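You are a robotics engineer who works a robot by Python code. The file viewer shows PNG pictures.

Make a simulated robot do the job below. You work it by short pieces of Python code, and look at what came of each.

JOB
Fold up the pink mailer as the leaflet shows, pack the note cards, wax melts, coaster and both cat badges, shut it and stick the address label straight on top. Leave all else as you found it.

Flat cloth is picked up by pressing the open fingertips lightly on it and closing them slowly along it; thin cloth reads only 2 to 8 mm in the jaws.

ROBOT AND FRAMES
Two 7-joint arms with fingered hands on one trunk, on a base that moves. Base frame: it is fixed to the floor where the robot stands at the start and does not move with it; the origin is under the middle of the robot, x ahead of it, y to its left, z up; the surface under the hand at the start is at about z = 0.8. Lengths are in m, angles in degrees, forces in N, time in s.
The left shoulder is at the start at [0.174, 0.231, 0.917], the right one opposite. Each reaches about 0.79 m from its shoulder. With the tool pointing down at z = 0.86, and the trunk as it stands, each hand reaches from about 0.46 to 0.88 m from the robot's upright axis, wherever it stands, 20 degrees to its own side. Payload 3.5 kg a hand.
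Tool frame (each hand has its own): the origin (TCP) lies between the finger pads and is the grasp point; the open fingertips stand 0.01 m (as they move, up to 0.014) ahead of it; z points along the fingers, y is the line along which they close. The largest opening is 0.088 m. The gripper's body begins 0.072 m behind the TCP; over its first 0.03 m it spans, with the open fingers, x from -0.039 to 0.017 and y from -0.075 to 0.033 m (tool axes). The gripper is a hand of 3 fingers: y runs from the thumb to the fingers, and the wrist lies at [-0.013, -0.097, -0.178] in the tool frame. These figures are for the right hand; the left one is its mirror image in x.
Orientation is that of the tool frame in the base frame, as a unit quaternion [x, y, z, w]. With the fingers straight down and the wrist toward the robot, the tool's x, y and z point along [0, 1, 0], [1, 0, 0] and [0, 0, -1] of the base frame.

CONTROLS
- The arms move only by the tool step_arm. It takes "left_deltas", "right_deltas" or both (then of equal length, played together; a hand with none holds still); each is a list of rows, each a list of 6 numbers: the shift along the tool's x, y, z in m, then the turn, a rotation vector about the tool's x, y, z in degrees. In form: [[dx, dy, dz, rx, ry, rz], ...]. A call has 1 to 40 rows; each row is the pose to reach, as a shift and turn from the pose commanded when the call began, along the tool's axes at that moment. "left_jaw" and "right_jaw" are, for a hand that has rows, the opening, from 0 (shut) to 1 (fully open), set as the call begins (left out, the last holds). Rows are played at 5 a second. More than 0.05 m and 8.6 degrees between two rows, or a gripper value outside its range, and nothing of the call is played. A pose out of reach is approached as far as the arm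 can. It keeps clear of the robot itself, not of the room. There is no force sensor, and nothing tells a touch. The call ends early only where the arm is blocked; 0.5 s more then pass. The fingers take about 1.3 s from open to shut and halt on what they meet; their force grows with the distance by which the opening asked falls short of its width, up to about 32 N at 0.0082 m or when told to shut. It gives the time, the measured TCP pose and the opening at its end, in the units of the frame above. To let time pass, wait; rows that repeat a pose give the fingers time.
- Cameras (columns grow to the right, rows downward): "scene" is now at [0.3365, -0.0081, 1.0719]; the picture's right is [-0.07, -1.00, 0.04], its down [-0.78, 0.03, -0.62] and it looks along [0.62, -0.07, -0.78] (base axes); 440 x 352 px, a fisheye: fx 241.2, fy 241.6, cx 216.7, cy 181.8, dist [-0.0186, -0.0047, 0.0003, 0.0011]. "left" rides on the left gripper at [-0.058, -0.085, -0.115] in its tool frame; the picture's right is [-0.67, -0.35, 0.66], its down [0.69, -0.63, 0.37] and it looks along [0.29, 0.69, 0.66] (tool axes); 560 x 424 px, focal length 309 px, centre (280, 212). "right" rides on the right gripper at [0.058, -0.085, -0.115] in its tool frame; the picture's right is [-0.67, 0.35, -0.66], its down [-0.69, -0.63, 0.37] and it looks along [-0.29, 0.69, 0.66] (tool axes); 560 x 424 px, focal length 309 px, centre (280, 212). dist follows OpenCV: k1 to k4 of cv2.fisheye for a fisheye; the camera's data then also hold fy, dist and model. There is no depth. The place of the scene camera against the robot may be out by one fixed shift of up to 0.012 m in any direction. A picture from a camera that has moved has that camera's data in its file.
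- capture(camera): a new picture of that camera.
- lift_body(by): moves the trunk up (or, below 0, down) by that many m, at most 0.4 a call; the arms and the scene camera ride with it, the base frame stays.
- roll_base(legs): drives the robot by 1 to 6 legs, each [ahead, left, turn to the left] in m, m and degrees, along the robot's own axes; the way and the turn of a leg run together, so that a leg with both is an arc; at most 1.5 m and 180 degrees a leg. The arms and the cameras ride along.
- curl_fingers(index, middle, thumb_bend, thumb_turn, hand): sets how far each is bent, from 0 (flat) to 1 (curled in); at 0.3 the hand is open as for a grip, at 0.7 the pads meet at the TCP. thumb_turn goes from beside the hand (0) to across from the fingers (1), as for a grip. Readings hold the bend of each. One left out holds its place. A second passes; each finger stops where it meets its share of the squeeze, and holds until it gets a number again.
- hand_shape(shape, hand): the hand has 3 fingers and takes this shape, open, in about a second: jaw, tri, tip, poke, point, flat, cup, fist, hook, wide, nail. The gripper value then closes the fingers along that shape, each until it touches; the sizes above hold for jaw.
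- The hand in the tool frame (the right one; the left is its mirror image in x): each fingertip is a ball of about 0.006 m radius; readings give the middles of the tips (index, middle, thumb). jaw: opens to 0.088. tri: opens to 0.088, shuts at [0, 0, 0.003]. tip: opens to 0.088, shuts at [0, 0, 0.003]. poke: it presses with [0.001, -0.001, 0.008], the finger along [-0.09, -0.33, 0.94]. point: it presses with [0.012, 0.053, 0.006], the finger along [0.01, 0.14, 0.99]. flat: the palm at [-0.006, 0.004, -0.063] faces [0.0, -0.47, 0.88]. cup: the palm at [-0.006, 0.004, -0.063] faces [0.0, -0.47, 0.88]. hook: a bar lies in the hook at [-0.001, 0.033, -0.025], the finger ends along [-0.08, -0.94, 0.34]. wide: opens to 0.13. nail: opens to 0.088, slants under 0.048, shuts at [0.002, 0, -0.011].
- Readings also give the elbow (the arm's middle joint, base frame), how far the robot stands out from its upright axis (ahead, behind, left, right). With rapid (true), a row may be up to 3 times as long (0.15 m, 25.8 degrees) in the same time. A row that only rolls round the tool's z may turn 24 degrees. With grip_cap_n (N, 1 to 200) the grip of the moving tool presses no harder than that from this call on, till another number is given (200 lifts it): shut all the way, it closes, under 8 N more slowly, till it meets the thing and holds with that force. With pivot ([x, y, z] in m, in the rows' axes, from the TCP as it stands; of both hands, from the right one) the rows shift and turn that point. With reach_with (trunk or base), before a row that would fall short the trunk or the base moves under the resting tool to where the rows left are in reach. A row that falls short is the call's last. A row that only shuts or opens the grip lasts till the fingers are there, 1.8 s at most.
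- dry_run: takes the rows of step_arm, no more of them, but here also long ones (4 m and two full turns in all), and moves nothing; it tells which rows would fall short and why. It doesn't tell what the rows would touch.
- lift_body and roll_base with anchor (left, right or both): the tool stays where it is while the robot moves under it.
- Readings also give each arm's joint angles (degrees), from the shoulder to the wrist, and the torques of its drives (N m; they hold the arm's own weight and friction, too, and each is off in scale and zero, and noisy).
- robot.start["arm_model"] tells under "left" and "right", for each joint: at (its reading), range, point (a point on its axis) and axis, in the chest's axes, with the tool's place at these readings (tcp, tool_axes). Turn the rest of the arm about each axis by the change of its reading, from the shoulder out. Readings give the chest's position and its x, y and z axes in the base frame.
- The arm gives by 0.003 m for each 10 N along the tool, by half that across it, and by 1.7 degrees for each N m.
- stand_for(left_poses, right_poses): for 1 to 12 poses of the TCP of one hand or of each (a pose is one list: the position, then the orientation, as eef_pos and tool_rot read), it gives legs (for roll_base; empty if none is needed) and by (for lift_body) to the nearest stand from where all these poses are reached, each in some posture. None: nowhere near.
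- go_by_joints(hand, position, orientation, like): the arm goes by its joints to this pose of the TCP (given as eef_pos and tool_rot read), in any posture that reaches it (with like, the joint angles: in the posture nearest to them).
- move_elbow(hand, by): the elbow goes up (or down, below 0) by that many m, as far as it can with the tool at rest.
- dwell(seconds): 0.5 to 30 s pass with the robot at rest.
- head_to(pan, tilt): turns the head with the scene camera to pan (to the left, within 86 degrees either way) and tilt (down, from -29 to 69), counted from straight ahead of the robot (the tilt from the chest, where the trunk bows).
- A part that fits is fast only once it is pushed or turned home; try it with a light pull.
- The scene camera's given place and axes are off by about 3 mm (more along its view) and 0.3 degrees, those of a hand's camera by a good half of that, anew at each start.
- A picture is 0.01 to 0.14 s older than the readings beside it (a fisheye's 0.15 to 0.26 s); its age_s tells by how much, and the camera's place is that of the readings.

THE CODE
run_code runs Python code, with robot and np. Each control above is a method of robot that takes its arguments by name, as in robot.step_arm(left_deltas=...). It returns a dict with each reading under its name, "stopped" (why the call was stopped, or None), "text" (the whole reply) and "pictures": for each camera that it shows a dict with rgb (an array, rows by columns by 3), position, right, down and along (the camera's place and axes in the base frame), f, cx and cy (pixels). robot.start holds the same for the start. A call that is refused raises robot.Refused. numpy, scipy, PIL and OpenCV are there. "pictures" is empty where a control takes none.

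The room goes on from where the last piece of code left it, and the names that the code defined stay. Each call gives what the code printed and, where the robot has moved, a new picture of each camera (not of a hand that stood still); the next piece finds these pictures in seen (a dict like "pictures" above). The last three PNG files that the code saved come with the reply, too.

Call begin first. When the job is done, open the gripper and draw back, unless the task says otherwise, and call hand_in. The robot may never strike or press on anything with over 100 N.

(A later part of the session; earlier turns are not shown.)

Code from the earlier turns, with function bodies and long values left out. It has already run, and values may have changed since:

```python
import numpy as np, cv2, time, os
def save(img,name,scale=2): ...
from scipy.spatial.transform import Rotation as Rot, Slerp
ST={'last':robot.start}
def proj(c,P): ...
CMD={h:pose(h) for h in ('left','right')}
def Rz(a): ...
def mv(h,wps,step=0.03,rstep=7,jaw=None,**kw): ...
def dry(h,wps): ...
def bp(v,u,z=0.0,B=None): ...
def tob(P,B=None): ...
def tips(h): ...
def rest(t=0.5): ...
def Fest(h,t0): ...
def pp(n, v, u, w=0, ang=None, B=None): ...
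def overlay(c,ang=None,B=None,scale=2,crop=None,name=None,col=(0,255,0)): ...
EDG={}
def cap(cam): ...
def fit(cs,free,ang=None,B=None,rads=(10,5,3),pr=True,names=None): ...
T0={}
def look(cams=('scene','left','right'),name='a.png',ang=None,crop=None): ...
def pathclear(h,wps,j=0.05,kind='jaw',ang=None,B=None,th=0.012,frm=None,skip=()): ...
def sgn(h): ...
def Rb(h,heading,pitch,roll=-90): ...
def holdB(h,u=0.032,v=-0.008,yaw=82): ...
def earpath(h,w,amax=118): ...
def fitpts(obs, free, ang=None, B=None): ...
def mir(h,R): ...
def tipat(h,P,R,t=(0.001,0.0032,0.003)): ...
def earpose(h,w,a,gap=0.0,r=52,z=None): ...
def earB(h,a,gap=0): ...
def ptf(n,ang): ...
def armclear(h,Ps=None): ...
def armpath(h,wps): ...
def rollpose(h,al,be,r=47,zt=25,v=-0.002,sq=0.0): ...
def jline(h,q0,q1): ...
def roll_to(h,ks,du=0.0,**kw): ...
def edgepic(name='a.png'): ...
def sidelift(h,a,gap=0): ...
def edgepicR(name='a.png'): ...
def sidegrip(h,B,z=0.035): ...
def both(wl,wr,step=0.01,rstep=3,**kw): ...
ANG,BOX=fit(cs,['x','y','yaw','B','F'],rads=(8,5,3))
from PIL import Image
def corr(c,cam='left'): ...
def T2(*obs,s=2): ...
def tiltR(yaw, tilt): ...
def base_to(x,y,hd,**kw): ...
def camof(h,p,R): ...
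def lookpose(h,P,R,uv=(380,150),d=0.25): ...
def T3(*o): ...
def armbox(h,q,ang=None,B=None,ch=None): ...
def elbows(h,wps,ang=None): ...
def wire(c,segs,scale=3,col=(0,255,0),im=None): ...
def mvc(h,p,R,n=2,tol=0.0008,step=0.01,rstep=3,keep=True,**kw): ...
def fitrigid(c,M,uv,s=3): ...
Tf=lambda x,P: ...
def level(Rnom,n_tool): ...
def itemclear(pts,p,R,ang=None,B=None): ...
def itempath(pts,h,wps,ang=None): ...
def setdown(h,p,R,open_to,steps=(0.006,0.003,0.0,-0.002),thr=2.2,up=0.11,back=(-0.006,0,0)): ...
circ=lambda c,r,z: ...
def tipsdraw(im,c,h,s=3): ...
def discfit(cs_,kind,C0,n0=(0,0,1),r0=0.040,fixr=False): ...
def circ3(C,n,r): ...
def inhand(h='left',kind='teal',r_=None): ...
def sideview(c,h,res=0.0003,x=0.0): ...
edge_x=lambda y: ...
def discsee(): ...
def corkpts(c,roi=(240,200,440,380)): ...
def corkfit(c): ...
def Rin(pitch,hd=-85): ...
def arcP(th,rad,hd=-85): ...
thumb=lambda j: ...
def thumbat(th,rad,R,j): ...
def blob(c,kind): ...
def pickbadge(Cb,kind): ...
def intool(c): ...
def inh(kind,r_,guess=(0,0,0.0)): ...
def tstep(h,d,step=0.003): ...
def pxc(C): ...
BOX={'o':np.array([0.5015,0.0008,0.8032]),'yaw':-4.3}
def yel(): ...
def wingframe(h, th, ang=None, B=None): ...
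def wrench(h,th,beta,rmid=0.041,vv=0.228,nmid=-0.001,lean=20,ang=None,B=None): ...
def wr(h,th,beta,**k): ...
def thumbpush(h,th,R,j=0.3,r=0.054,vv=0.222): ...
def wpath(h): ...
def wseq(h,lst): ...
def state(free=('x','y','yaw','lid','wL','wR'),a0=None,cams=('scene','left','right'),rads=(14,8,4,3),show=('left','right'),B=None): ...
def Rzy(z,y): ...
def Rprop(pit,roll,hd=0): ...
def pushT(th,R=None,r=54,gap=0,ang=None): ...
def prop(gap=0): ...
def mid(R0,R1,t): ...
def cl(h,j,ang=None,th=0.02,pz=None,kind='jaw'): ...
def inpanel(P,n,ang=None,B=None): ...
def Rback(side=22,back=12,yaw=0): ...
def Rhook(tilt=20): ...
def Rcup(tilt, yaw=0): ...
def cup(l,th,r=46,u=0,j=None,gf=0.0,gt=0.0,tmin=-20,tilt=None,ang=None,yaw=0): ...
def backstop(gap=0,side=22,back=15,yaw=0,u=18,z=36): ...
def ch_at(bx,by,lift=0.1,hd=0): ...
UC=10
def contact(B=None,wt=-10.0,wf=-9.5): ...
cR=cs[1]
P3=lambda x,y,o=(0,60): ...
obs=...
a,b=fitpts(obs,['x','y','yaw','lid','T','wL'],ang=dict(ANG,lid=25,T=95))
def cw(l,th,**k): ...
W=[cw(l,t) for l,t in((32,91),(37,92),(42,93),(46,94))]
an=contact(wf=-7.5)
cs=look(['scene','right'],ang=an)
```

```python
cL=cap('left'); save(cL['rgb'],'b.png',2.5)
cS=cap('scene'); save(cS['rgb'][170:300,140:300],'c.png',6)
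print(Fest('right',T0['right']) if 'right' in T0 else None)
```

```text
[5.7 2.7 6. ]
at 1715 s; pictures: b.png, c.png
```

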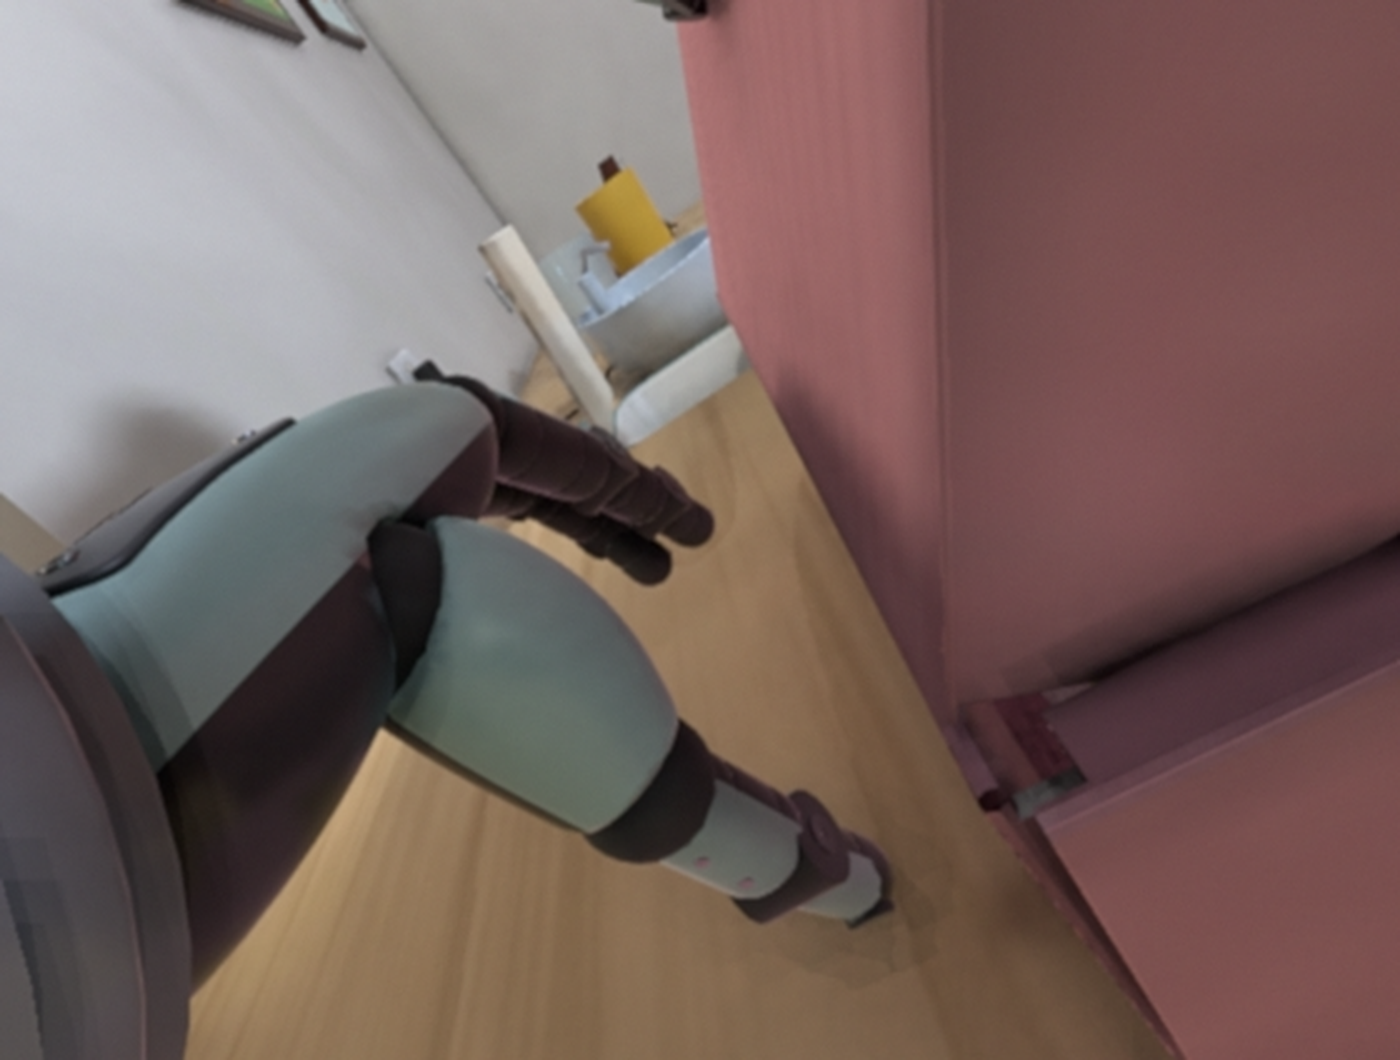

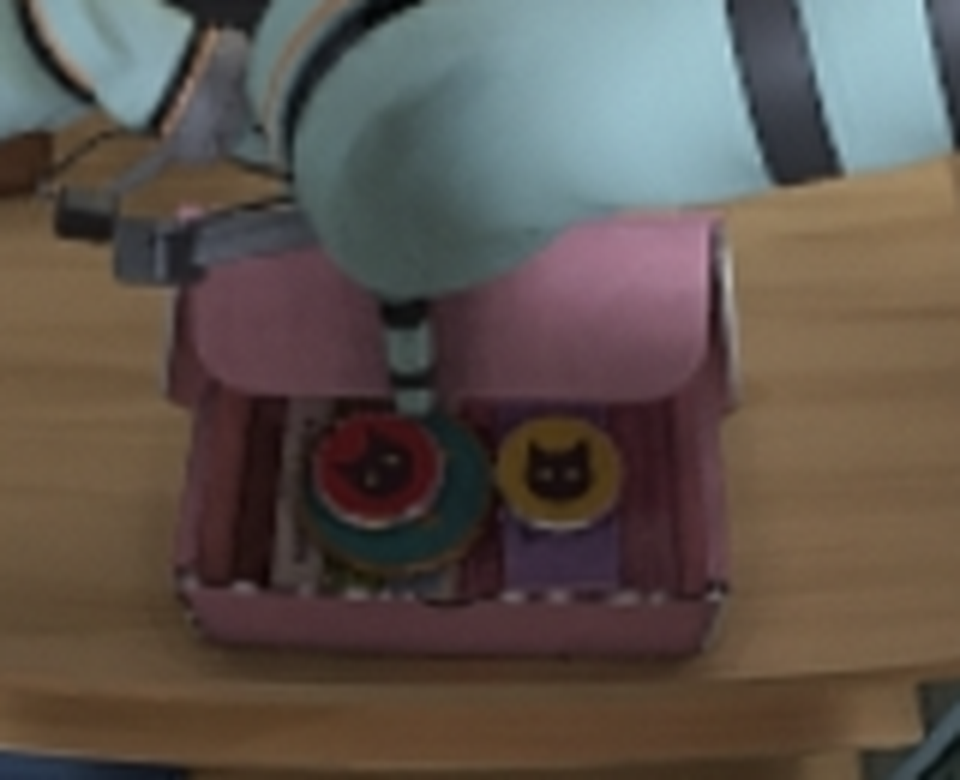

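```python
p,R=CMD['right']
r=mv('right',[(p+[0.002,0,0.02],R),(p+[0.008,0,0.06],R),(p+[0.008,-0.03,0.12],R)],step=0.008)
pl,Rl=CMD['left']
rest(1)
a,b,cs=state(free=('x','y','yaw','lid','T','wL','wR'),a0=dict(ANG,lid=14,T=80),B={'o':np.array([0.472,0.004,0.8032]),'yaw':-5.9},show=('scene','right'))
```

```text
right at [ 0.4897 -0.0169  1.0648] err mm [ 0.  -1.2 -0.5] deg 0.1 open 0.0637
fit [0.4719 0.0032 0.8032] yaw -6.1 {'lid': 16.8, 'T': 57.2, 'wL': 77.7, 'wR': 82.4} res [0.39, 0.31, 0.46] {'base': 1, 'F': 10, 'lid': 61, 'T': 62, 'wL': 23, 'SL': 12, 'sL': 13, 'eFR': 10, 'wR': 17, 'SR': 31, 'sR': 20, 'B': 9}
at 1720 s; pictures: scene, right, a.png
```

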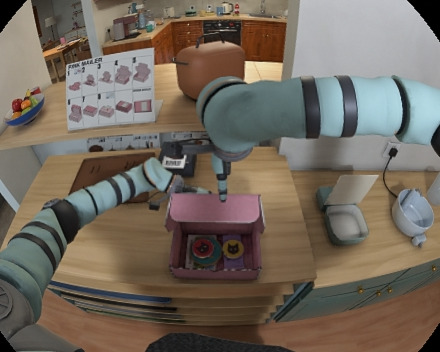

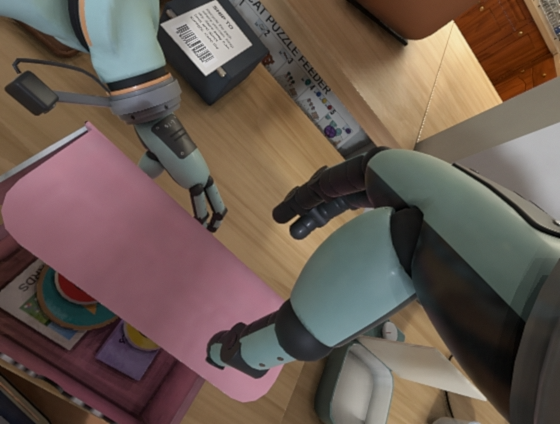

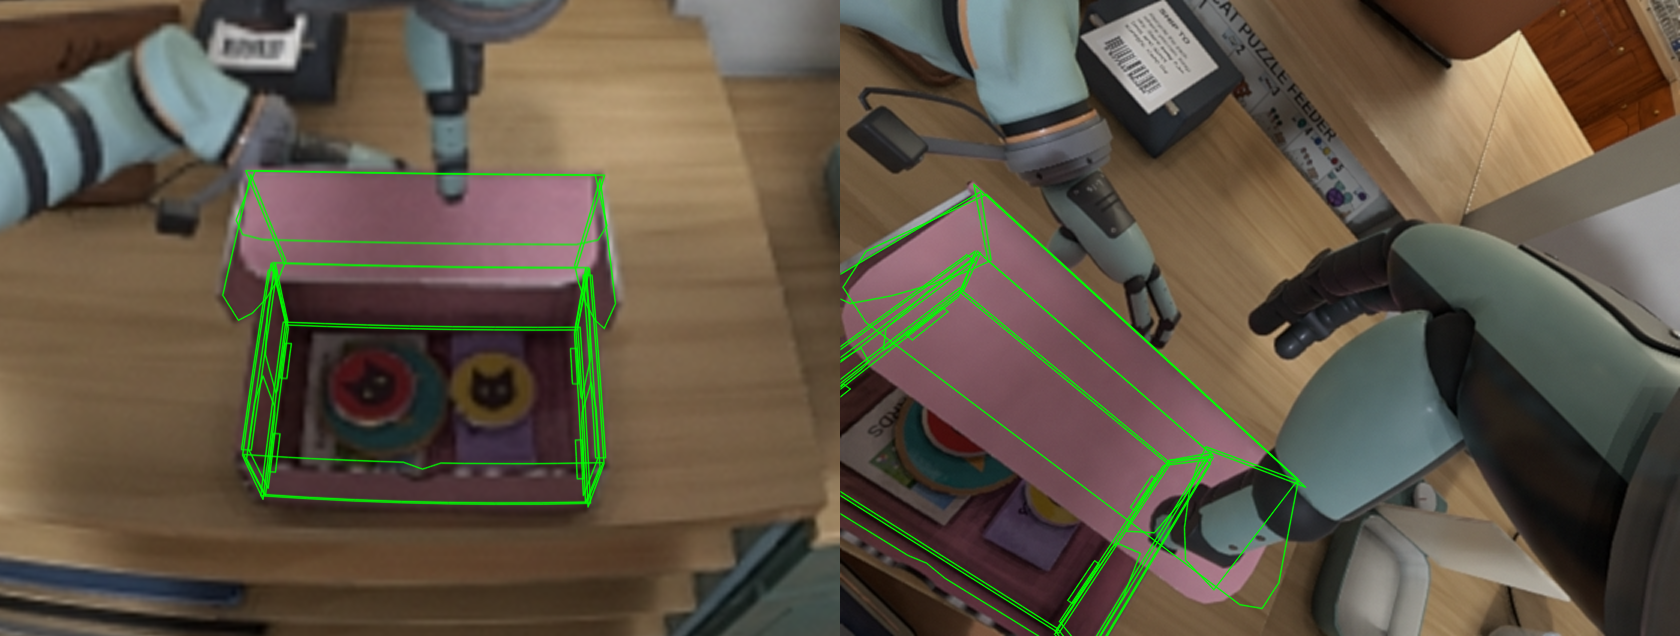

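```python
a['T']=80; a['wL']=79; a['wR']=80
a,b=fit(cs,['x','y','yaw','lid'],ang=a,B=b,rads=(5,3),names=[n for n in EDG if n!='T'])
BOX.update(b); ANG.update(a)
Image.fromarray(np.hstack([cv2.resize(overlay(cs[0],scale=4,crop=(110,150,320,310)),(840,636)),overlay(cs[2],scale=1.5)])).save('a.png')
JS=0.75
def Rduck(h,pitch=40,hd=0):
    s=1 if h=='left' else -1; p_=np.radians(pitch); Z=Rz(s*hd)
    return Rzy(Z.apply([0,-s*np.cos(p_),-np.sin(p_)]),Z.apply([0,-s*np.sin(p_),np.cos(p_)]))
def duck(h,l,w,th=82,rT=18,gf=0.0,gw=0.0,pitch=40,hd=0,j=None,ang=None):
    j=JS if j is None else j; s=1 if h=='left' else -1; wn='wL' if s>0 else 'wR'
    an=dict(ang or ANG,lid=l,T=th,wL=w,wR=w); R=Rduck(h,pitch,hd); ty=0.006+0.044*j
    tI=R.apply([-s*0.005,ty,0.003]); tM=R.apply([s*0.009,ty,0.003]); tT=R.apply([0,-ty,0.002]); V=Rz(BOX['yaw'])
    RT,_=ptf('T',an); eT,nT=V.apply(RT[:,0]),-V.apply(RT[:,2]); OT=pp('T',277,0,-3,an)
    Rw,_=ptf(wn,an); nW=-V.apply(Rw[:,2]); OW=pp(wn,220,s*140,-3,an)
    tF=tM if tM@nT<tI@nT else tI
    A=np.array([eT,nT,nW]); bb=np.array([OT@eT+rT/1000-tM@eT,OT@nT+0.006+gf-tF@nT,OW@nW+0.007+gw-tT@nW])
    p=np.linalg.solve(A,bb); return p,R,an,inpanel(p+tT,wn,an),inpanel(p+tM,'T',an)
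for pitch in(35,42):
  for l in(17,30,40,50,56):
    p,R,an,tw,tt=duck('left',l,95,pitch=pitch,rT=16); print(pitch,l,np.round(p,3),'thumb s,r',tw[0]-142,round(abs(tw[1])-98,1),'fing',tt,end=' '); cl('left',JS,an,0.014,(p,R))
```

```text
fit [0.472  0.0039 0.8032] yaw -6.1 {'lid': 16.7} res [0.49, 0.26, 0.82] {'base': 1, 'F': 10, 'lid': 50, 'wL': 26, 'SL': 13, 'sL': 12, 'eFR': 10, 'wR': 16, 'SR': 31, 'sR': 20, 'B': 10}
35 17 [0.498 0.084 0.982] thumb s,r 85.0 37.4 fing [293.   57.7  -9. ] left middletip/T:-0 thumbtip/wL:1 indextip/T:1 middletip/lid:10 middle/T:13 thumb/wL:13
35 30 [0.469 0.086 0.968] thumb s,r 91.80000000000001 50.2 fing [293.   56.5  -9. ] left middletip/T:0 thumbtip/wL:1 indextip/T:4 middletip/lid:10 middle/T:12 thumb/wL:13
35 40 [0.448 0.087 0.952] thumb s,r 98.80000000000001 58.9 fing [293.   55.8  -9. ] left middletip/T:0 thumbtip/wL:1 indextip/T:7 middletip/lid:10 middle/T:11 thumb/wL:13 middle/lid:14
35 50 [0.431 0.089 0.934] thumb s,r 107.30000000000001 66.2 fing [293.   55.1  -9. ] left middletip/T:0 thumbtip/wL:2 indextip/T:9 middletip/lid:10 middle/T:10 middle/lid:12
35 56 [0.422 0.089 0.921] thumb s,r 112.9 69.8 fing [293.   54.8  -9. ] left middletip/T:-0 thumbtip/sL:5 thumbtip/IL:5 thumbtip/wL:6 thumbtip/SL:7 middle/T:9 middletip/lid:9 thumbtip/eFL:9 indextip/T:10 middle/lid:10 thumbtip/F:11
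42 17 [0.498 0.08  0.985] thumb s,r 90.9 36.0 fing [293.   50.4  -9. ] left middletip/T:-0 thumbtip/wL:1 indextip/T:1 middletip/lid:10 thumb/wL:11 middle/T:14
42 30 [0.468 0.082 0.971] thumb s,r 97.19999999999999 47.6 fing [293.   49.4  -9. ] left middletip/T:0 thumbtip/wL:1 indextip/T:4 middletip/lid:10 thumb/wL:11 middle/T:13
42 40 [0.448 0.084 0.956] thumb s,r 103.69999999999999 55.3 fing [293.   48.7  -9. ] left middletip/T:0 thumbtip/wL:1 indextip/T:7 middletip/lid:10 thumb/wL:11 middle/T:12 middle/lid:14
42 50 [0.431 0.085 0.937] thumb s,r 111.4 61.8 fing [293.   48.1  -9. ] left middletip/T:-0 thumbtip/wL:3 indextip/T:9 middletip/lid:10 middle/T:11 middle/lid:12 thumb/wL:14
42 56 [0.422 0.086 0.925] thumb s,r 116.60000000000002 65.1 fing [293.   47.9  -9. ] left middletip/T:-0 thumbtip/wL:7 middletip/lid:9 middle/T:10 indextip/T:10 middle/lid:11 thumbtip/sL:11 thumbtip/IL:11 thumbtip/SL:12
at 1720 s; pictures: a.png
```

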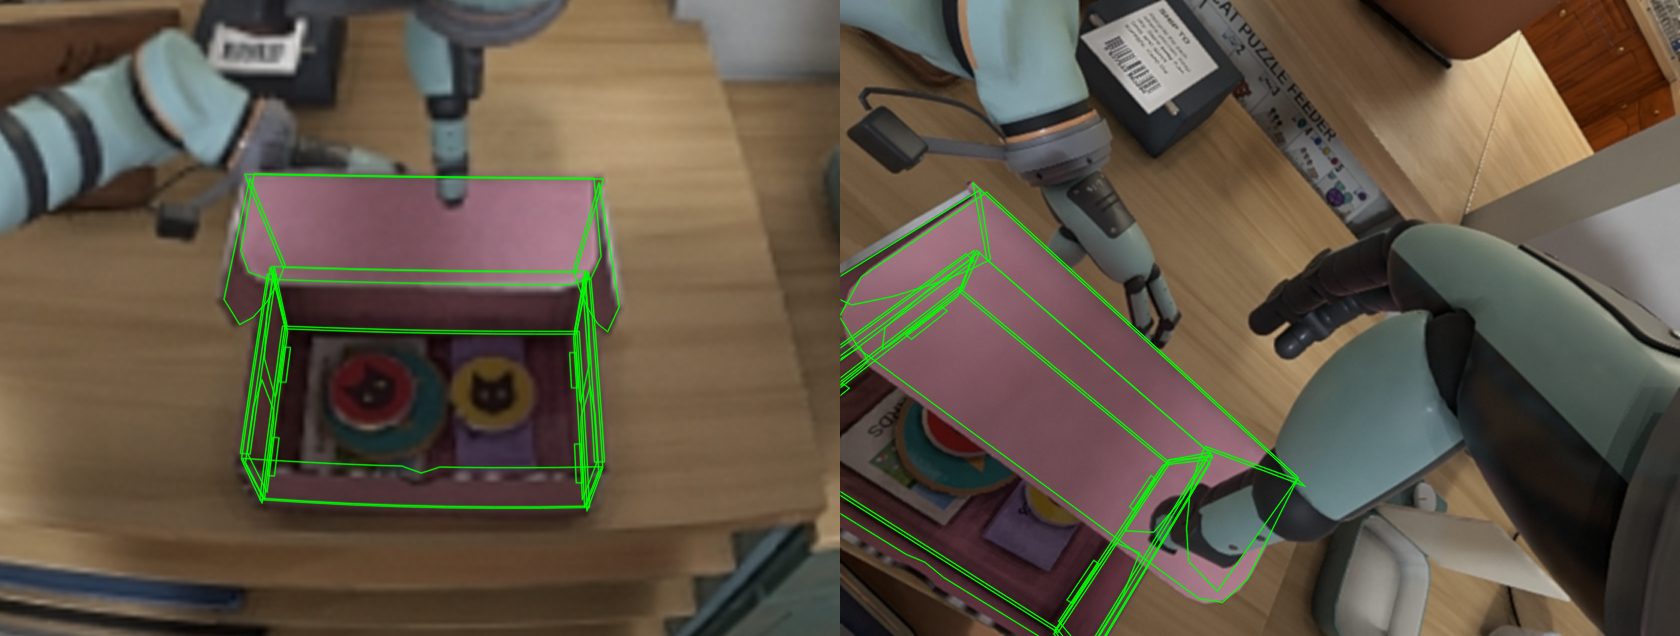

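```python
def duck(h,l,w,th=82,rT=16,gf=0.0,gw=0.0,pitch=40,hd=0,j=None,ang=None,l0=27):
    j=JS if j is None else j; s=1 if h=='left' else -1; wn='wL' if s>0 else 'wR'; V=Rz(BOX['yaw'])
    an=dict(ang or ANG,lid=l,T=th,wL=w,wR=w); R=Rot.from_rotvec(V.apply([0,1,0])*np.radians(-(l-l0)))*Rduck(h,pitch,hd); ty=0.006+0.044*j
    tI=R.apply([-s*0.005,ty,0.003]); tM=R.apply([s*0.009,ty,0.003]); tT=R.apply([0,-ty,0.002])
    RT,_=ptf('T',an); eT,nT=V.apply(RT[:,0]),-V.apply(RT[:,2]); OT=pp('T',277,0,-3,an)
    Rw,_=ptf(wn,an); nW=-V.apply(Rw[:,2]); OW=pp(wn,220,s*140,-3,an)
    tF=tM if tM@nT<tI@nT else tI
    A=np.array([eT,nT,nW]); bb=np.array([OT@eT+rT/1000-tM@eT,OT@nT+0.006+gf-tF@nT,OW@nW+0.007+gw-tT@nW])
    p=np.linalg.solve(A,bb); return p,R,an,inpanel(p+tT,wn,an),inpanel(p+tM,'T',an)
for l in(17,35,50,56):
    p,R,an,tw,tt=duck('left',l,96); print(l,np.round(p,3),'thumb s,r',round(tw[0]-142),round(abs(tw[1])-98,1),'fing',tt,end=' '); cl('left',JS,an,0.03,(p,R))
D=lambda h,*a,**k:duck(h,*a,**k)[:2]
WD={}
for h in('left','right'):
    s=1 if h=='left' else -1
    p1,R1=D(h,ANG['lid'],79,th=80,gf=0.018,gw=0.018)
    pre=[(p1+[0,s*0.10,0.04],R1),(p1,R1)]
    if h=='left': pre=[(CMD[h][0]+[0.025,0.05,0.04],CMD[h][1]),(CMD[h][0]+[0.02,0.19,0.13],CMD[h][1])]+pre
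    else: pre=[(np.array([0.49,-0.16,1.09]),mid(CMD[h][1],R1,0.4))]+pre
    WD[h]=pre
    pathclear(h,pre,JS,th=0.025); arc=[D(h,l,96) for l in(17,30,43,56)]
    print(dry(h,pre+arc).split('\n')[0]); elbows(h,pre+arc)
```

```text
17 [0.493 0.08  0.986] thumb s,r 94 45.7 fing [293.   50.8  -9. ] left middletip/T:-0 thumbtip/wL:1 indextip/T:4 middletip/lid:10 thumb/wL:12 middle/T:13 middle/lid:16 index/T:17 indextip/lid:24 index/lid:28 thumb/T:28
35 [0.462 0.084 0.962] thumb s,r 94 45.7 fing [293.   50.8  -9. ] left middletip/T:-0 thumbtip/wL:1 indextip/T:4 middletip/lid:10 thumb/wL:12 middle/T:13 middle/lid:16 index/T:17 indextip/lid:24 index/lid:28 thumb/T:28
50 [0.442 0.086 0.935] thumb s,r 94 45.7 fing [293.   50.8  -9. ] left middletip/T:0 thumbtip/wL:1 indextip/T:4 middletip/lid:10 thumb/wL:12 middle/T:13 middle/lid:16 index/T:17 thumbtip/sL:23 thumbtip/IL:23 thumbtip/SL:24 indextip/lid:24 thumbtip/eFL:27 index/lid:28 thumb/T:28
56 [0.437 0.086 0.923] thumb s,r 94 45.7 fing [293.   50.8  -9. ] left middletip/T:-0 thumbtip/wL:1 indextip/T:4 middletip/lid:10 thumb/wL:12 thumbtip/sL:12 thumbtip/IL:12 middle/T:13 thumbtip/SL:13 middle/lid:16 index/T:17 thumbtip/eFL:17 indextip/lid:24 thumb/SL:25 thumb/sL:25 thumb/IL:26 index/lid:28 thumb/T:28 thumb/eFL:28
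left n=49 middletip/T:18@48 thumbtip/table:19@0 thumbtip/wL:19@48 indextip/T:21@48 middletip/lid:23@48
every row is in reach
left elbow zmin 1.059 end [0.28 0.49 1.07] margin 33 err 0.000 [ 11.  66. -38. 111. -31.  48.  25.] ('printer', 76) ('lid', 69)
right n=41 middletip/T:18@40 thumbtip/wR:20@40 indextip/T:21@40 middletip/lid:23@40
every row is in reach
right elbow zmin 0.917 end [ 0.11 -0.26  0.92] margin 16 err 0.000 [  18.    6.   -9.   94.  126. -102.  -72.] ('table', 103) ('wR', 119)
at 1720 s; pictures: scene
```

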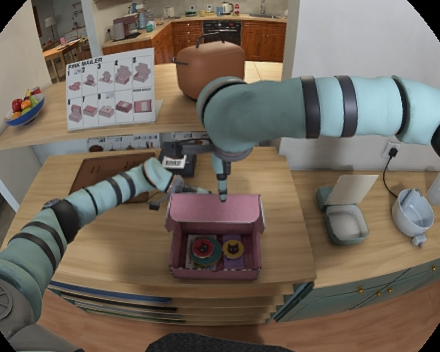

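```python
r=mv('left',WD['left'][:3],step=0.018,rstep=4,jaw=JS)
if not r['bad']: r=mv('right',WD['right'][:2],step=0.02,rstep=4,jaw=JS)
rest()
NT=[n for n in EDG if n!='T']
def state(free=('x','y','yaw','lid','wL','wR'),a0=None,cams=('scene','left','right'),rads=(14,8,4,3),show=('left','right'),B=None,names=NT):
    cs=[cap(k) for k in cams]
    a,b=fit(cs,list(free),ang=a0 or ANG,B=B,rads=rads,names=names)
    ims=[]
    for c in cs:
        if c['cam'] not in show: continue
        if c['cam']=='scene':
            u,v=proj(c,bp(0.02,0,0.05)); u=int(np.clip(u,105,335)); v=int(np.clip(v,80,272))
            ims.append(cv2.resize(overlay(c,a,b,scale=4,crop=(u-105,v-80,u+105,v+80)),(840,636)))
        else: ims.append(overlay(c,a,b,scale=1.5))
    Image.fromarray(np.hstack(ims)).save('a.png'); return a,b,cs
print(ST['last']['left_joint angles'],ST['last']['right_joint angles'])
a,b,cs=state(rads=(8,4,3))
```

```text
left at [0.4962 0.2118 1.0463] err mm [-0.2  0.1  1.4] deg 0.5 open 0.0651
right at [ 0.4734 -0.207   1.0442] err mm [ 0.4 -0.4 -0.7] deg 0.3 open 0.0638
[13.5, 86.5, -26.6, 99.0, -23.7, 77.3, 60.5] [44.6, 40.1, -24.6, 77.0, 163.5, -93.7, -40.2]
fit [0.4694 0.0057 0.8032] yaw -6.2 {'lid': 15.1, 'wL': 79.3, 'wR': 80.1} res [0.4, 0.63, 0.55] {'base': 1, 'F': 49, 'lid': 105, 'eFL': 10, 'wL': 27, 'SL': 35, 'sL': 23, 'eFR': 11, 'wR': 47, 'SR': 41, 'sR': 29, 'IR': 15, 'B': 1, 'IL': 8}
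at 1731 s; pictures: scene, right, left, a.png
```

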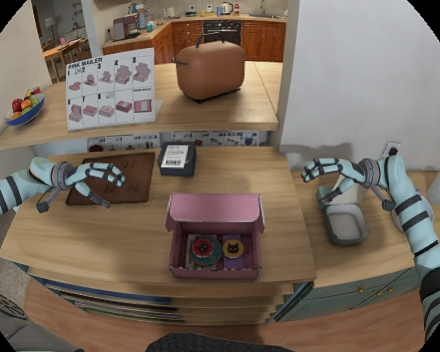

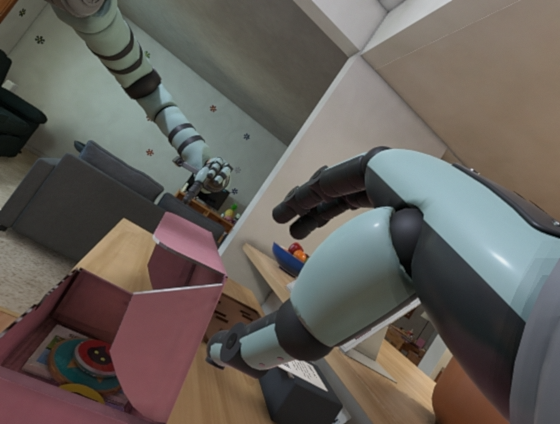

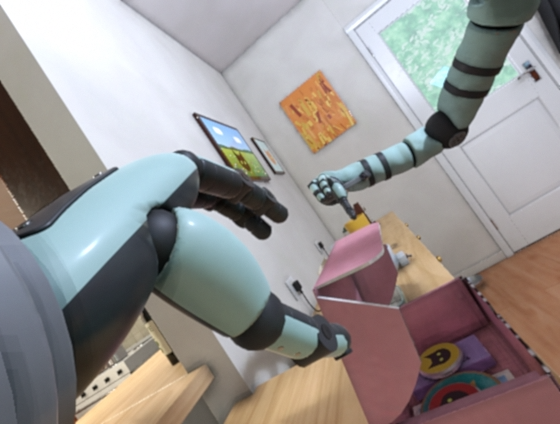

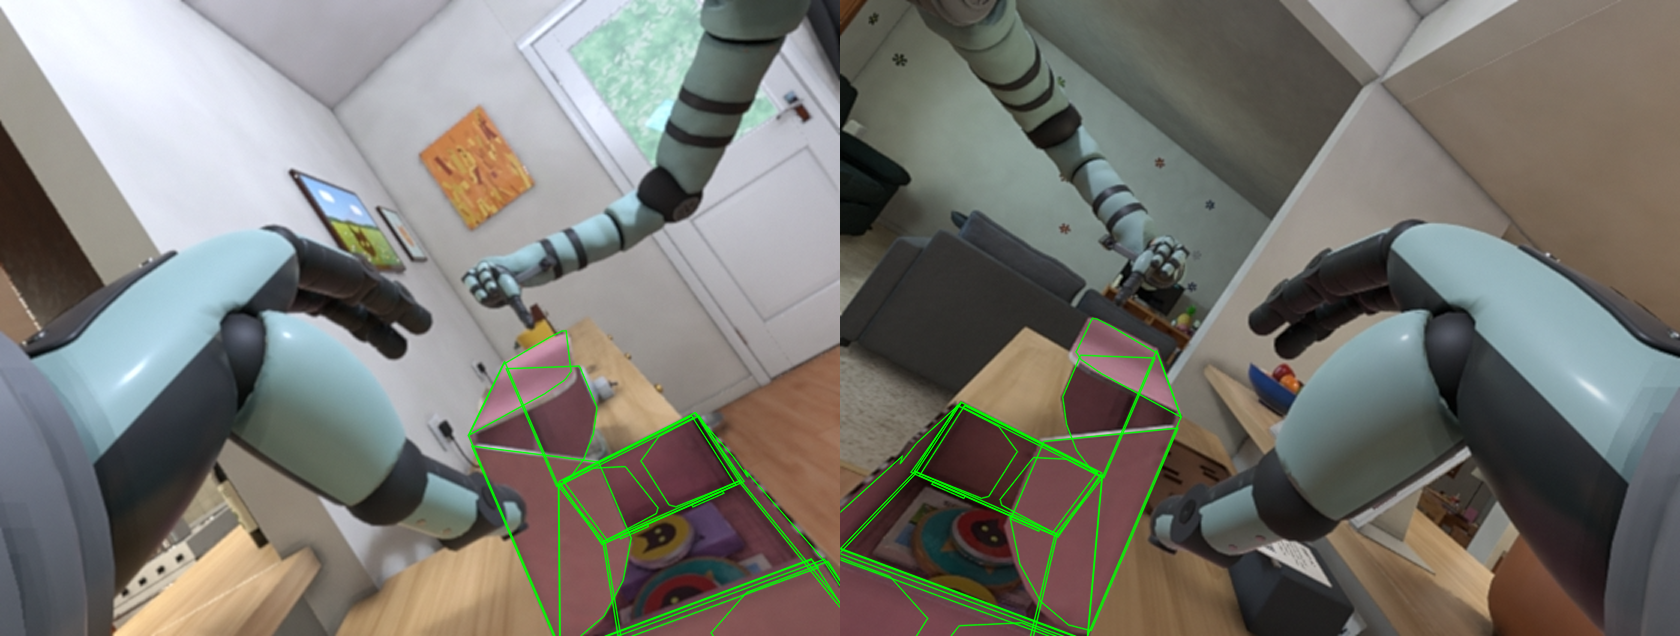

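```python
BOX.update(b); ANG.update(a); ANG['T']=82
l=ANG['lid']
S1=[dict(w=79,gf=0.018,gw=0.018),dict(w=79,gf=0.004,gw=0.003)]
r=both([D('left',l,th=82,**k) for k in S1],[D('right',l,th=82,**k) for k in S1],step=0.012)
S2=[dict(w=88,gf=0.003),dict(w=98,gf=0.002)]
r=both([D('left',l,th=82,**k) for k in S2],[D('right',l,th=82,**k) for k in S2],step=0.004)
rest()
a,b,cs=state(a0=dict(ANG,wL=95,wR=95),rads=(8,4,3))
for h,w in(('left','wL'),('right','wR')): print(h,inpanel(tips(h)[2],w,a,b),[inpanel(t,'T',a,b) for t in tips(h)[:2]])
```

```text
left at [0.4946 0.0972 0.9919] err mm [-1.3 -1.3 -0.1] deg 0.4 open 0.0651
right at [ 0.4766 -0.0904  0.991 ] err mm [ 1.2  0.2 -1. ] deg 0.1 open 0.0638
left at [0.4927 0.0773 0.9909] err mm [-1.3 -2.8  0.9] deg 0.4 open 0.0657
right at [ 0.4796 -0.0732  0.9909] err mm [ 2.1 -1.   0.9] deg 0.2 open 0.0668
fit [0.4688 0.0048 0.8032] yaw -5.4 {'lid': 14.5, 'wL': 93.7, 'wR': 97.6} res [0.71, 0.89, 0.74] {'base': 1, 'F': 37, 'B': 1, 'lid': 68, 'eFL': 5, 'wL': 25, 'SL': 38, 'sL': 33, 'eFR': 9, 'eBR': 4, 'wR': 26, 'SR': 48, 'sR': 36, 'IR': 16, 'IL': 16}
left [237.6 144.2  -4.9] [array([307.4,  46.4, -14.6]), array([293.6,  46.5, -11.4])]
right [ 237.3 -144.9   -9.9] [array([306. , -49.4, -14.9]), array([291.4, -49.7, -11.3])]
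at 1736 s; pictures: scene, right, left, a.png
```

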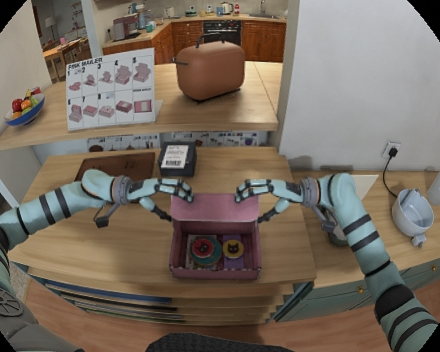

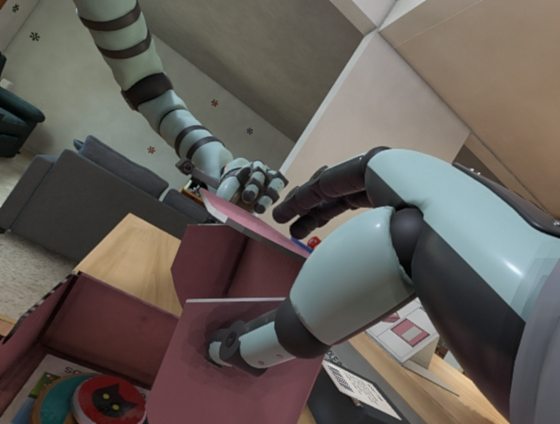

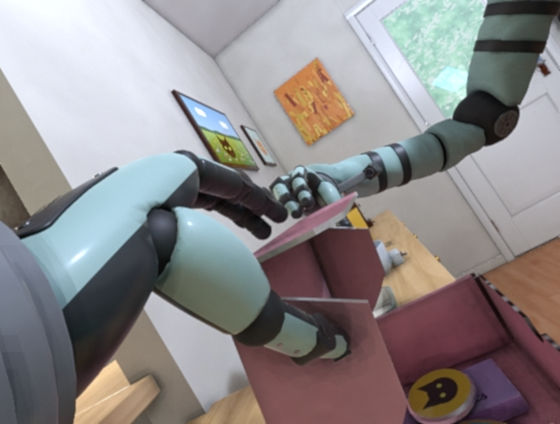

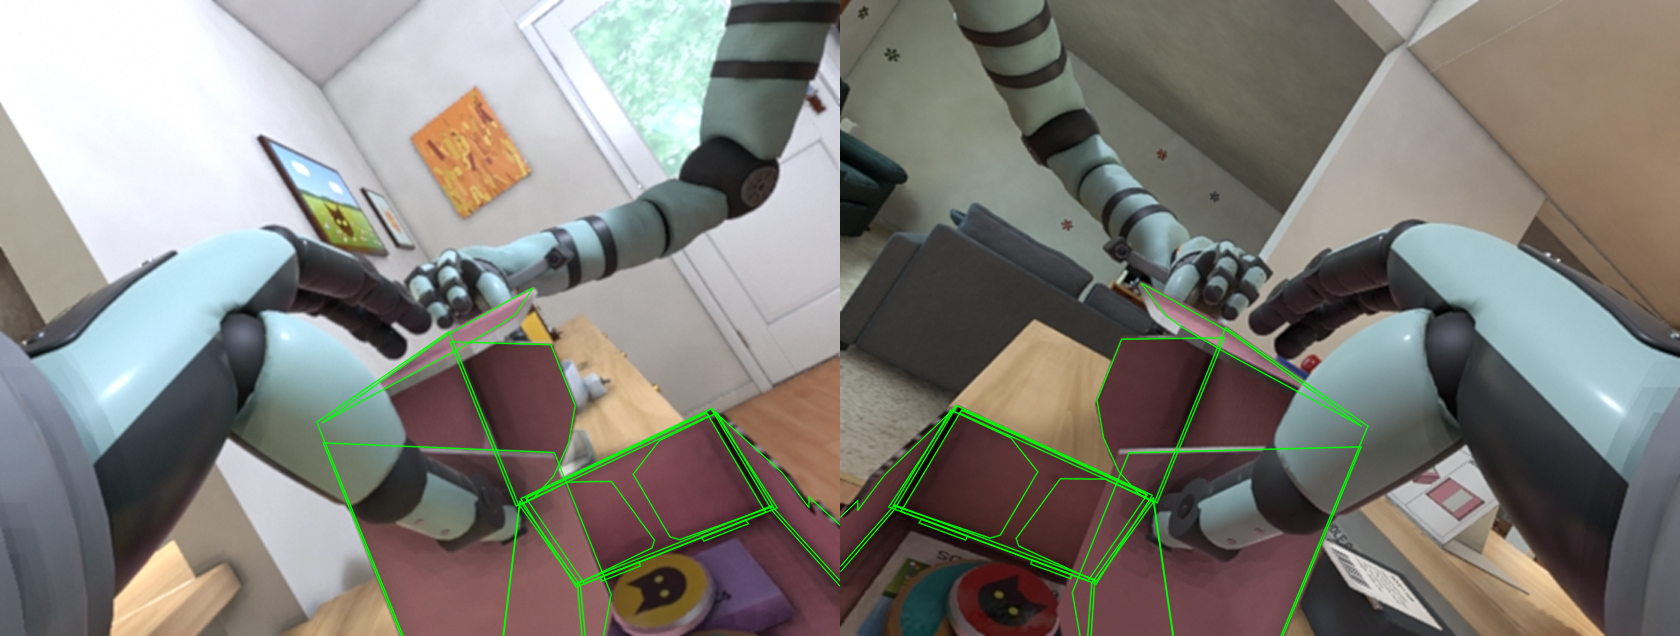

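```python
S3=[19,24,29,34,38]
r=both([D('left',l,97,th=84,gf=-0.002) for l in S3],[D('right',l,97,th=84,gf=-0.002) for l in S3],step=0.004,rstep=2)
rest()
a,b,cs=state(a0=dict(ANG,lid=37,T=84,wL=96,wR=96),rads=(10,5,3))
for h,w in(('left','wL'),('right','wR')): print(h,inpanel(tips(h)[2],w,a,b),[inpanel(t,'T',a,b) for t in tips(h)[:2]])
```

```text
left at [0.4555 0.0826 0.9578] err mm [-0.3 -2.3  3.4] deg 0.3 open 0.0588
right at [ 0.4397 -0.0683  0.9542] err mm [ 0.5  0.5 -0.2] deg 0.3 open 0.0671
fit [0.4686 0.0052 0.8032] yaw -4.6 {'lid': 34.1, 'wL': 99.6, 'wR': 96.3} res [0.66, 1.16, 0.61] {'base': 14, 'F': 25, 'lid': 42, 'eFL': 8, 'SL': 18, 'sL': 13, 'eFR': 11, 'SR': 33, 'sR': 25, 'wL': 6, 'wR': 11, 'IR': 12, 'IL': 3}
left [232.3 144.4  -8.3] [array([312.8,  51.7,  -5.9]), array([299.8,  50.4,  -4.4])]
right [ 229.6 -152.4   -9.8] [array([316. , -47.9,  -7.5]), array([301.3, -48. ,  -4.7])]
at 1740 s; pictures: scene, right, left, a.png
```

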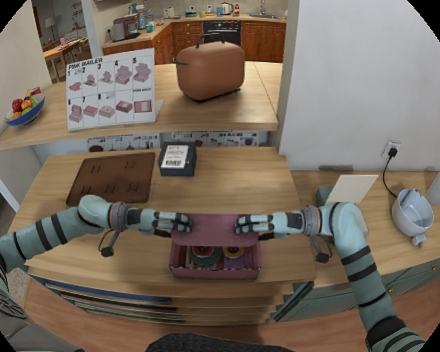

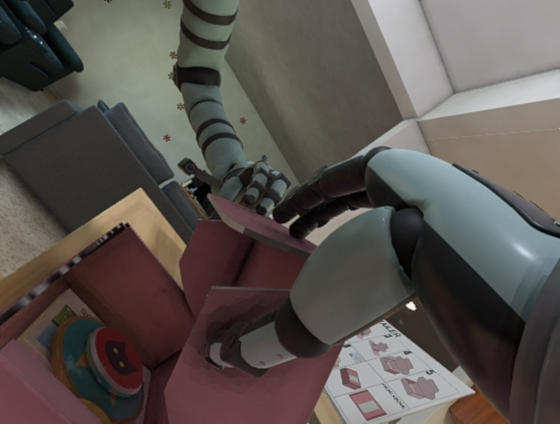

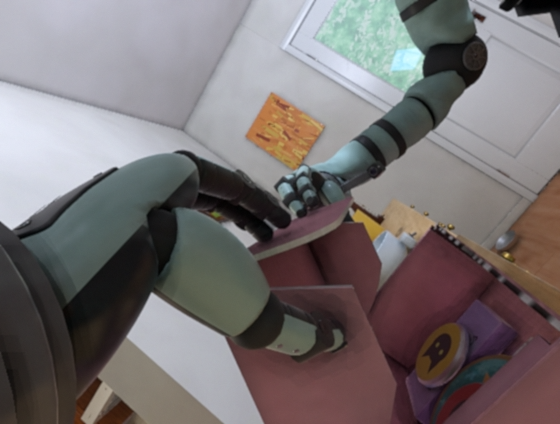

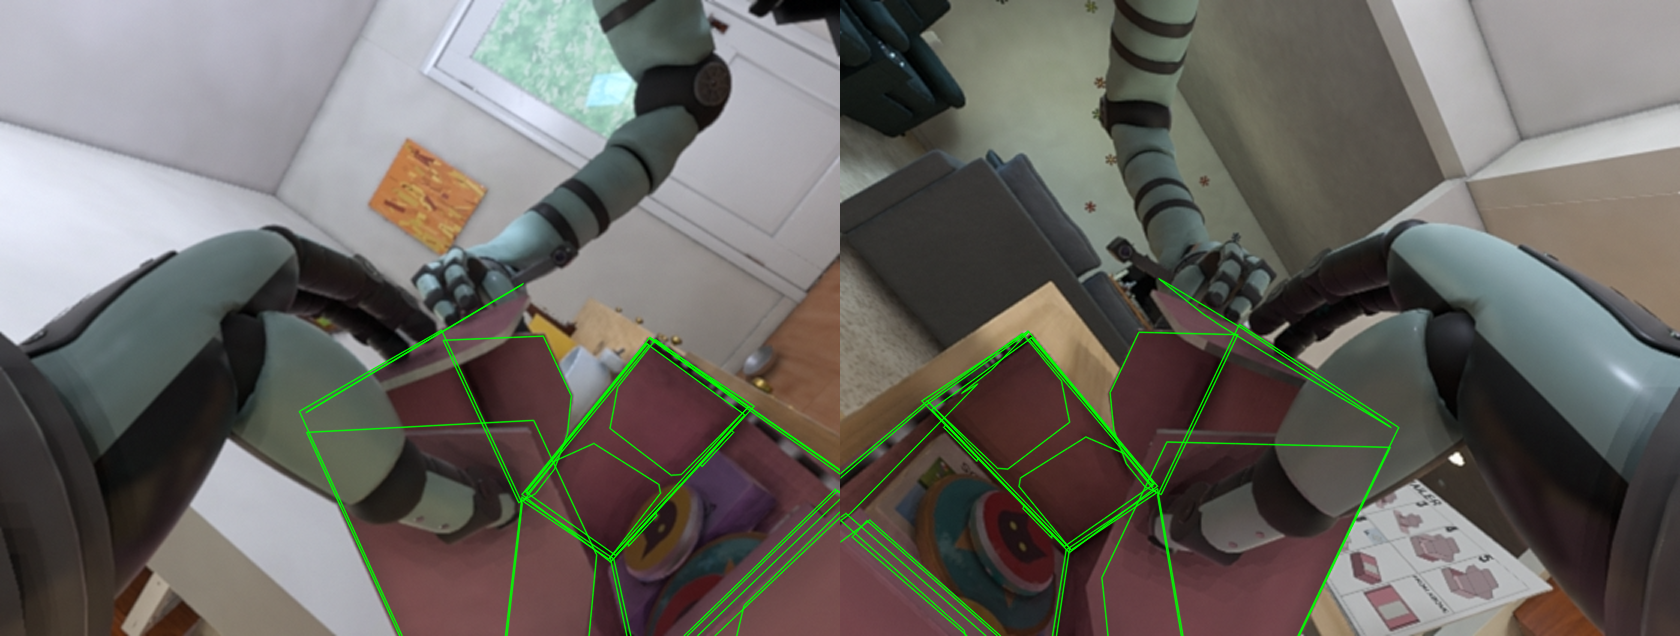

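```python
S3=[42,46,50,55]
r=both([D('left',l,96,th=84,gf=-0.002) for l in S3],[D('right',l,96,th=84,gf=-0.002) for l in S3],step=0.004,rstep=2)
rest()
a,b,cs=state(a0=dict(a,lid=51,T=91,wL=96,wR=96),B=b,rads=(10,5,3))
for h,w in(('left','wL'),('right','wR')): print(h,inpanel(tips(h)[2],w,a,b),np.round(tob(tips(h)[2],b)*1000),[inpanel(t,'T',a,b) for t in tips(h)[:2]])
```

```text
left at [0.435  0.0875 0.9246] err mm [-1.8 -0.3  1.7] deg 0.2 open 0.0587
right at [ 0.4197 -0.0681  0.9229] err mm [-0.4 -0.6  0. ] deg 0.4 open 0.0661
fit [0.4687 0.0059 0.8032] yaw -4.6 {'lid': 47.5, 'wL': 92.8, 'wR': 90.0} res [0.42, 0.69, 0.76] {'base': 23, 'F': 27, 'lid': 28, 'eFL': 15, 'wL': 12, 'SL': 18, 'sL': 1, 'eFR': 17, 'wR': 15, 'SR': 34, 'sR': 12, 'IR': 6}
left [227.9 152.6  -5.6] [-25.  99.  96.] [array([323. ,  54.3,  -6.9]), array([310.3,  54.6,  -4.3])]
right [ 227.  -158.5   -4.6] [ -29. -101.   91.] [array([324.8, -49.5, -10.5]), array([311.6, -49.4,  -6.5])]
at 1744 s; pictures: scene, right, left, a.png
```

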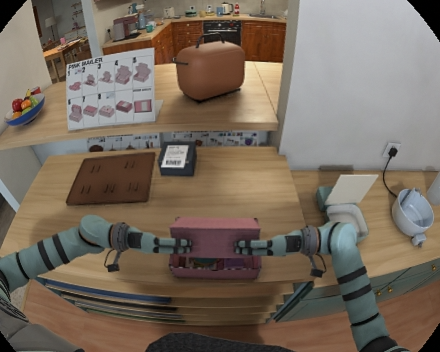

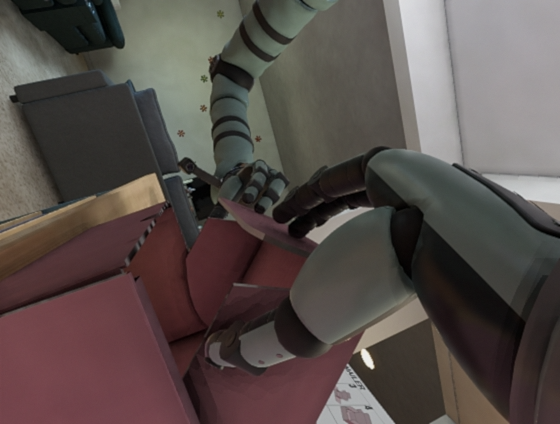

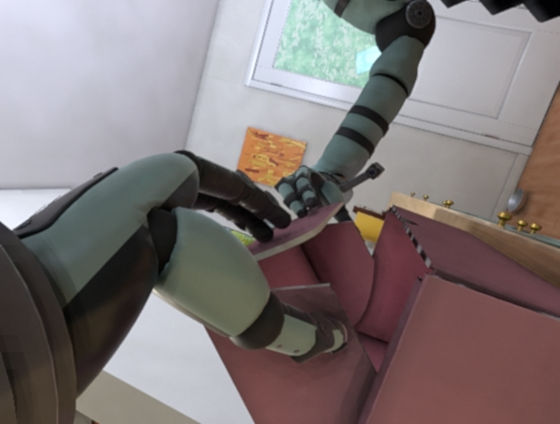

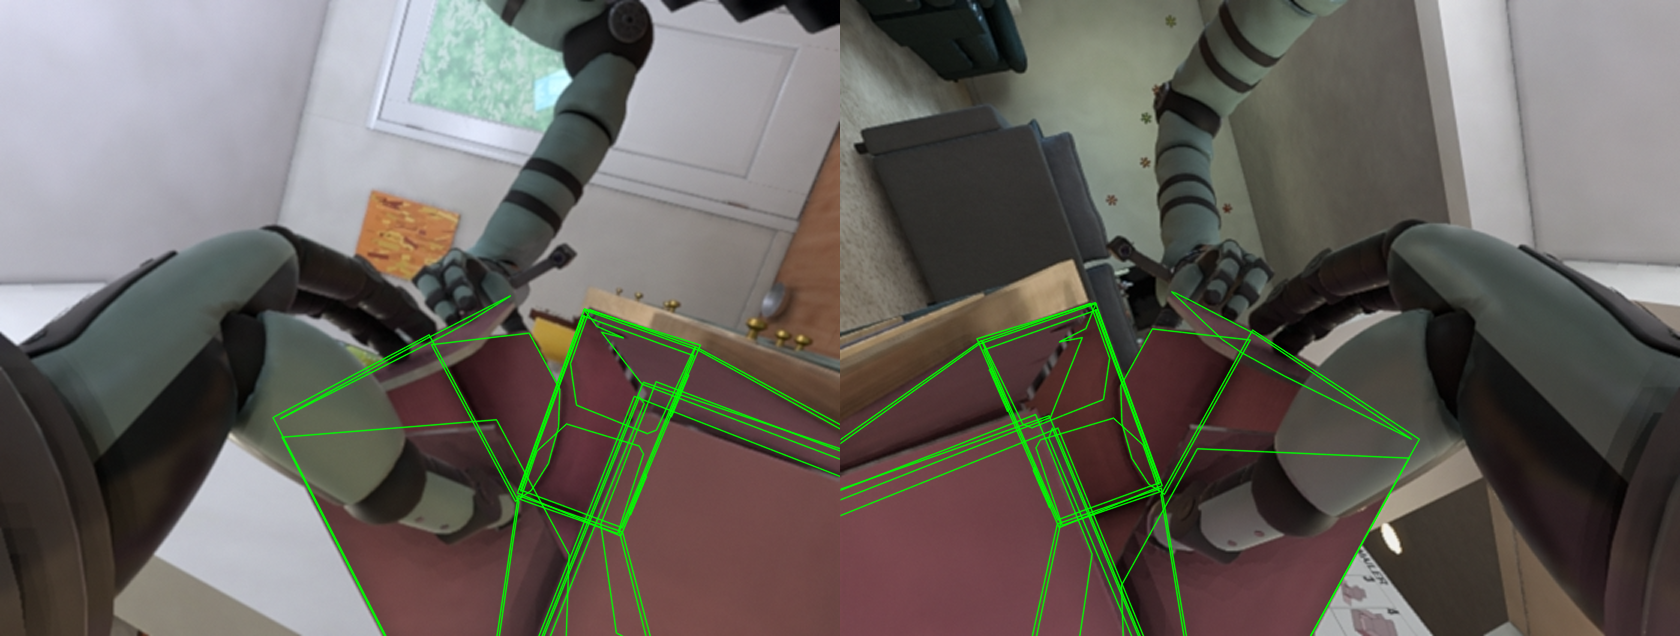

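```python
S3=[58,60]
WLs=[D('left',l,97,th=84,gf=-0.002) for l in S3]; WRs=[D('right',l,97,th=84,gf=-0.002) for l in S3]
WRs=[(p+[0,0,0.002],R) for p,R in WRs]
r=both(WLs,WRs,step=0.003,rstep=1.5)
rest()
a,b,cs=state(a0=dict(a,lid=52,T=98,wL=96,wR=96),B=b,rads=(8,4,3),free=('x','y','yaw','lid'))
for h,w in(('left','wL'),('right','wR')): print(h,inpanel(tips(h)[2],w,a,b),np.round(tob(tips(h)[2],b)*1000),[inpanel(t,'T',a,b) for t in tips(h)[:2]])
```

```text
left at [0.4308 0.0853 0.9137] err mm [-2.2 -2.1  1. ] deg 0.3 open 0.0587
right at [ 0.4162 -0.0669  0.9148] err mm [-0.2 -0.6  0.1] deg 0.2 open 0.0649
fit [0.4684 0.0056 0.8032] yaw -5.1 {'lid': 49.3} res [0.52, 1.03, 0.92] {'base': 28, 'F': 29, 'lid': 26, 'eFL': 14, 'wL': 10, 'SL': 19, 'sL': 3, 'eFR': 15, 'wR': 14, 'SR': 32, 'sR': 11, 'IR': 5}
left [224.6 158.4  -6.7] [-27.  97.  86.] [array([331.1,  51.6, -10.6]), array([317.7,  50.8,  -8.1])]
right [ 224.6 -159.9  -12. ] [ -29. -102.   85.] [array([329.4, -48.8, -15.2]), array([315.5, -48.8,  -9.2])]
at 1746 s; pictures: scene, right, left, a.png
```

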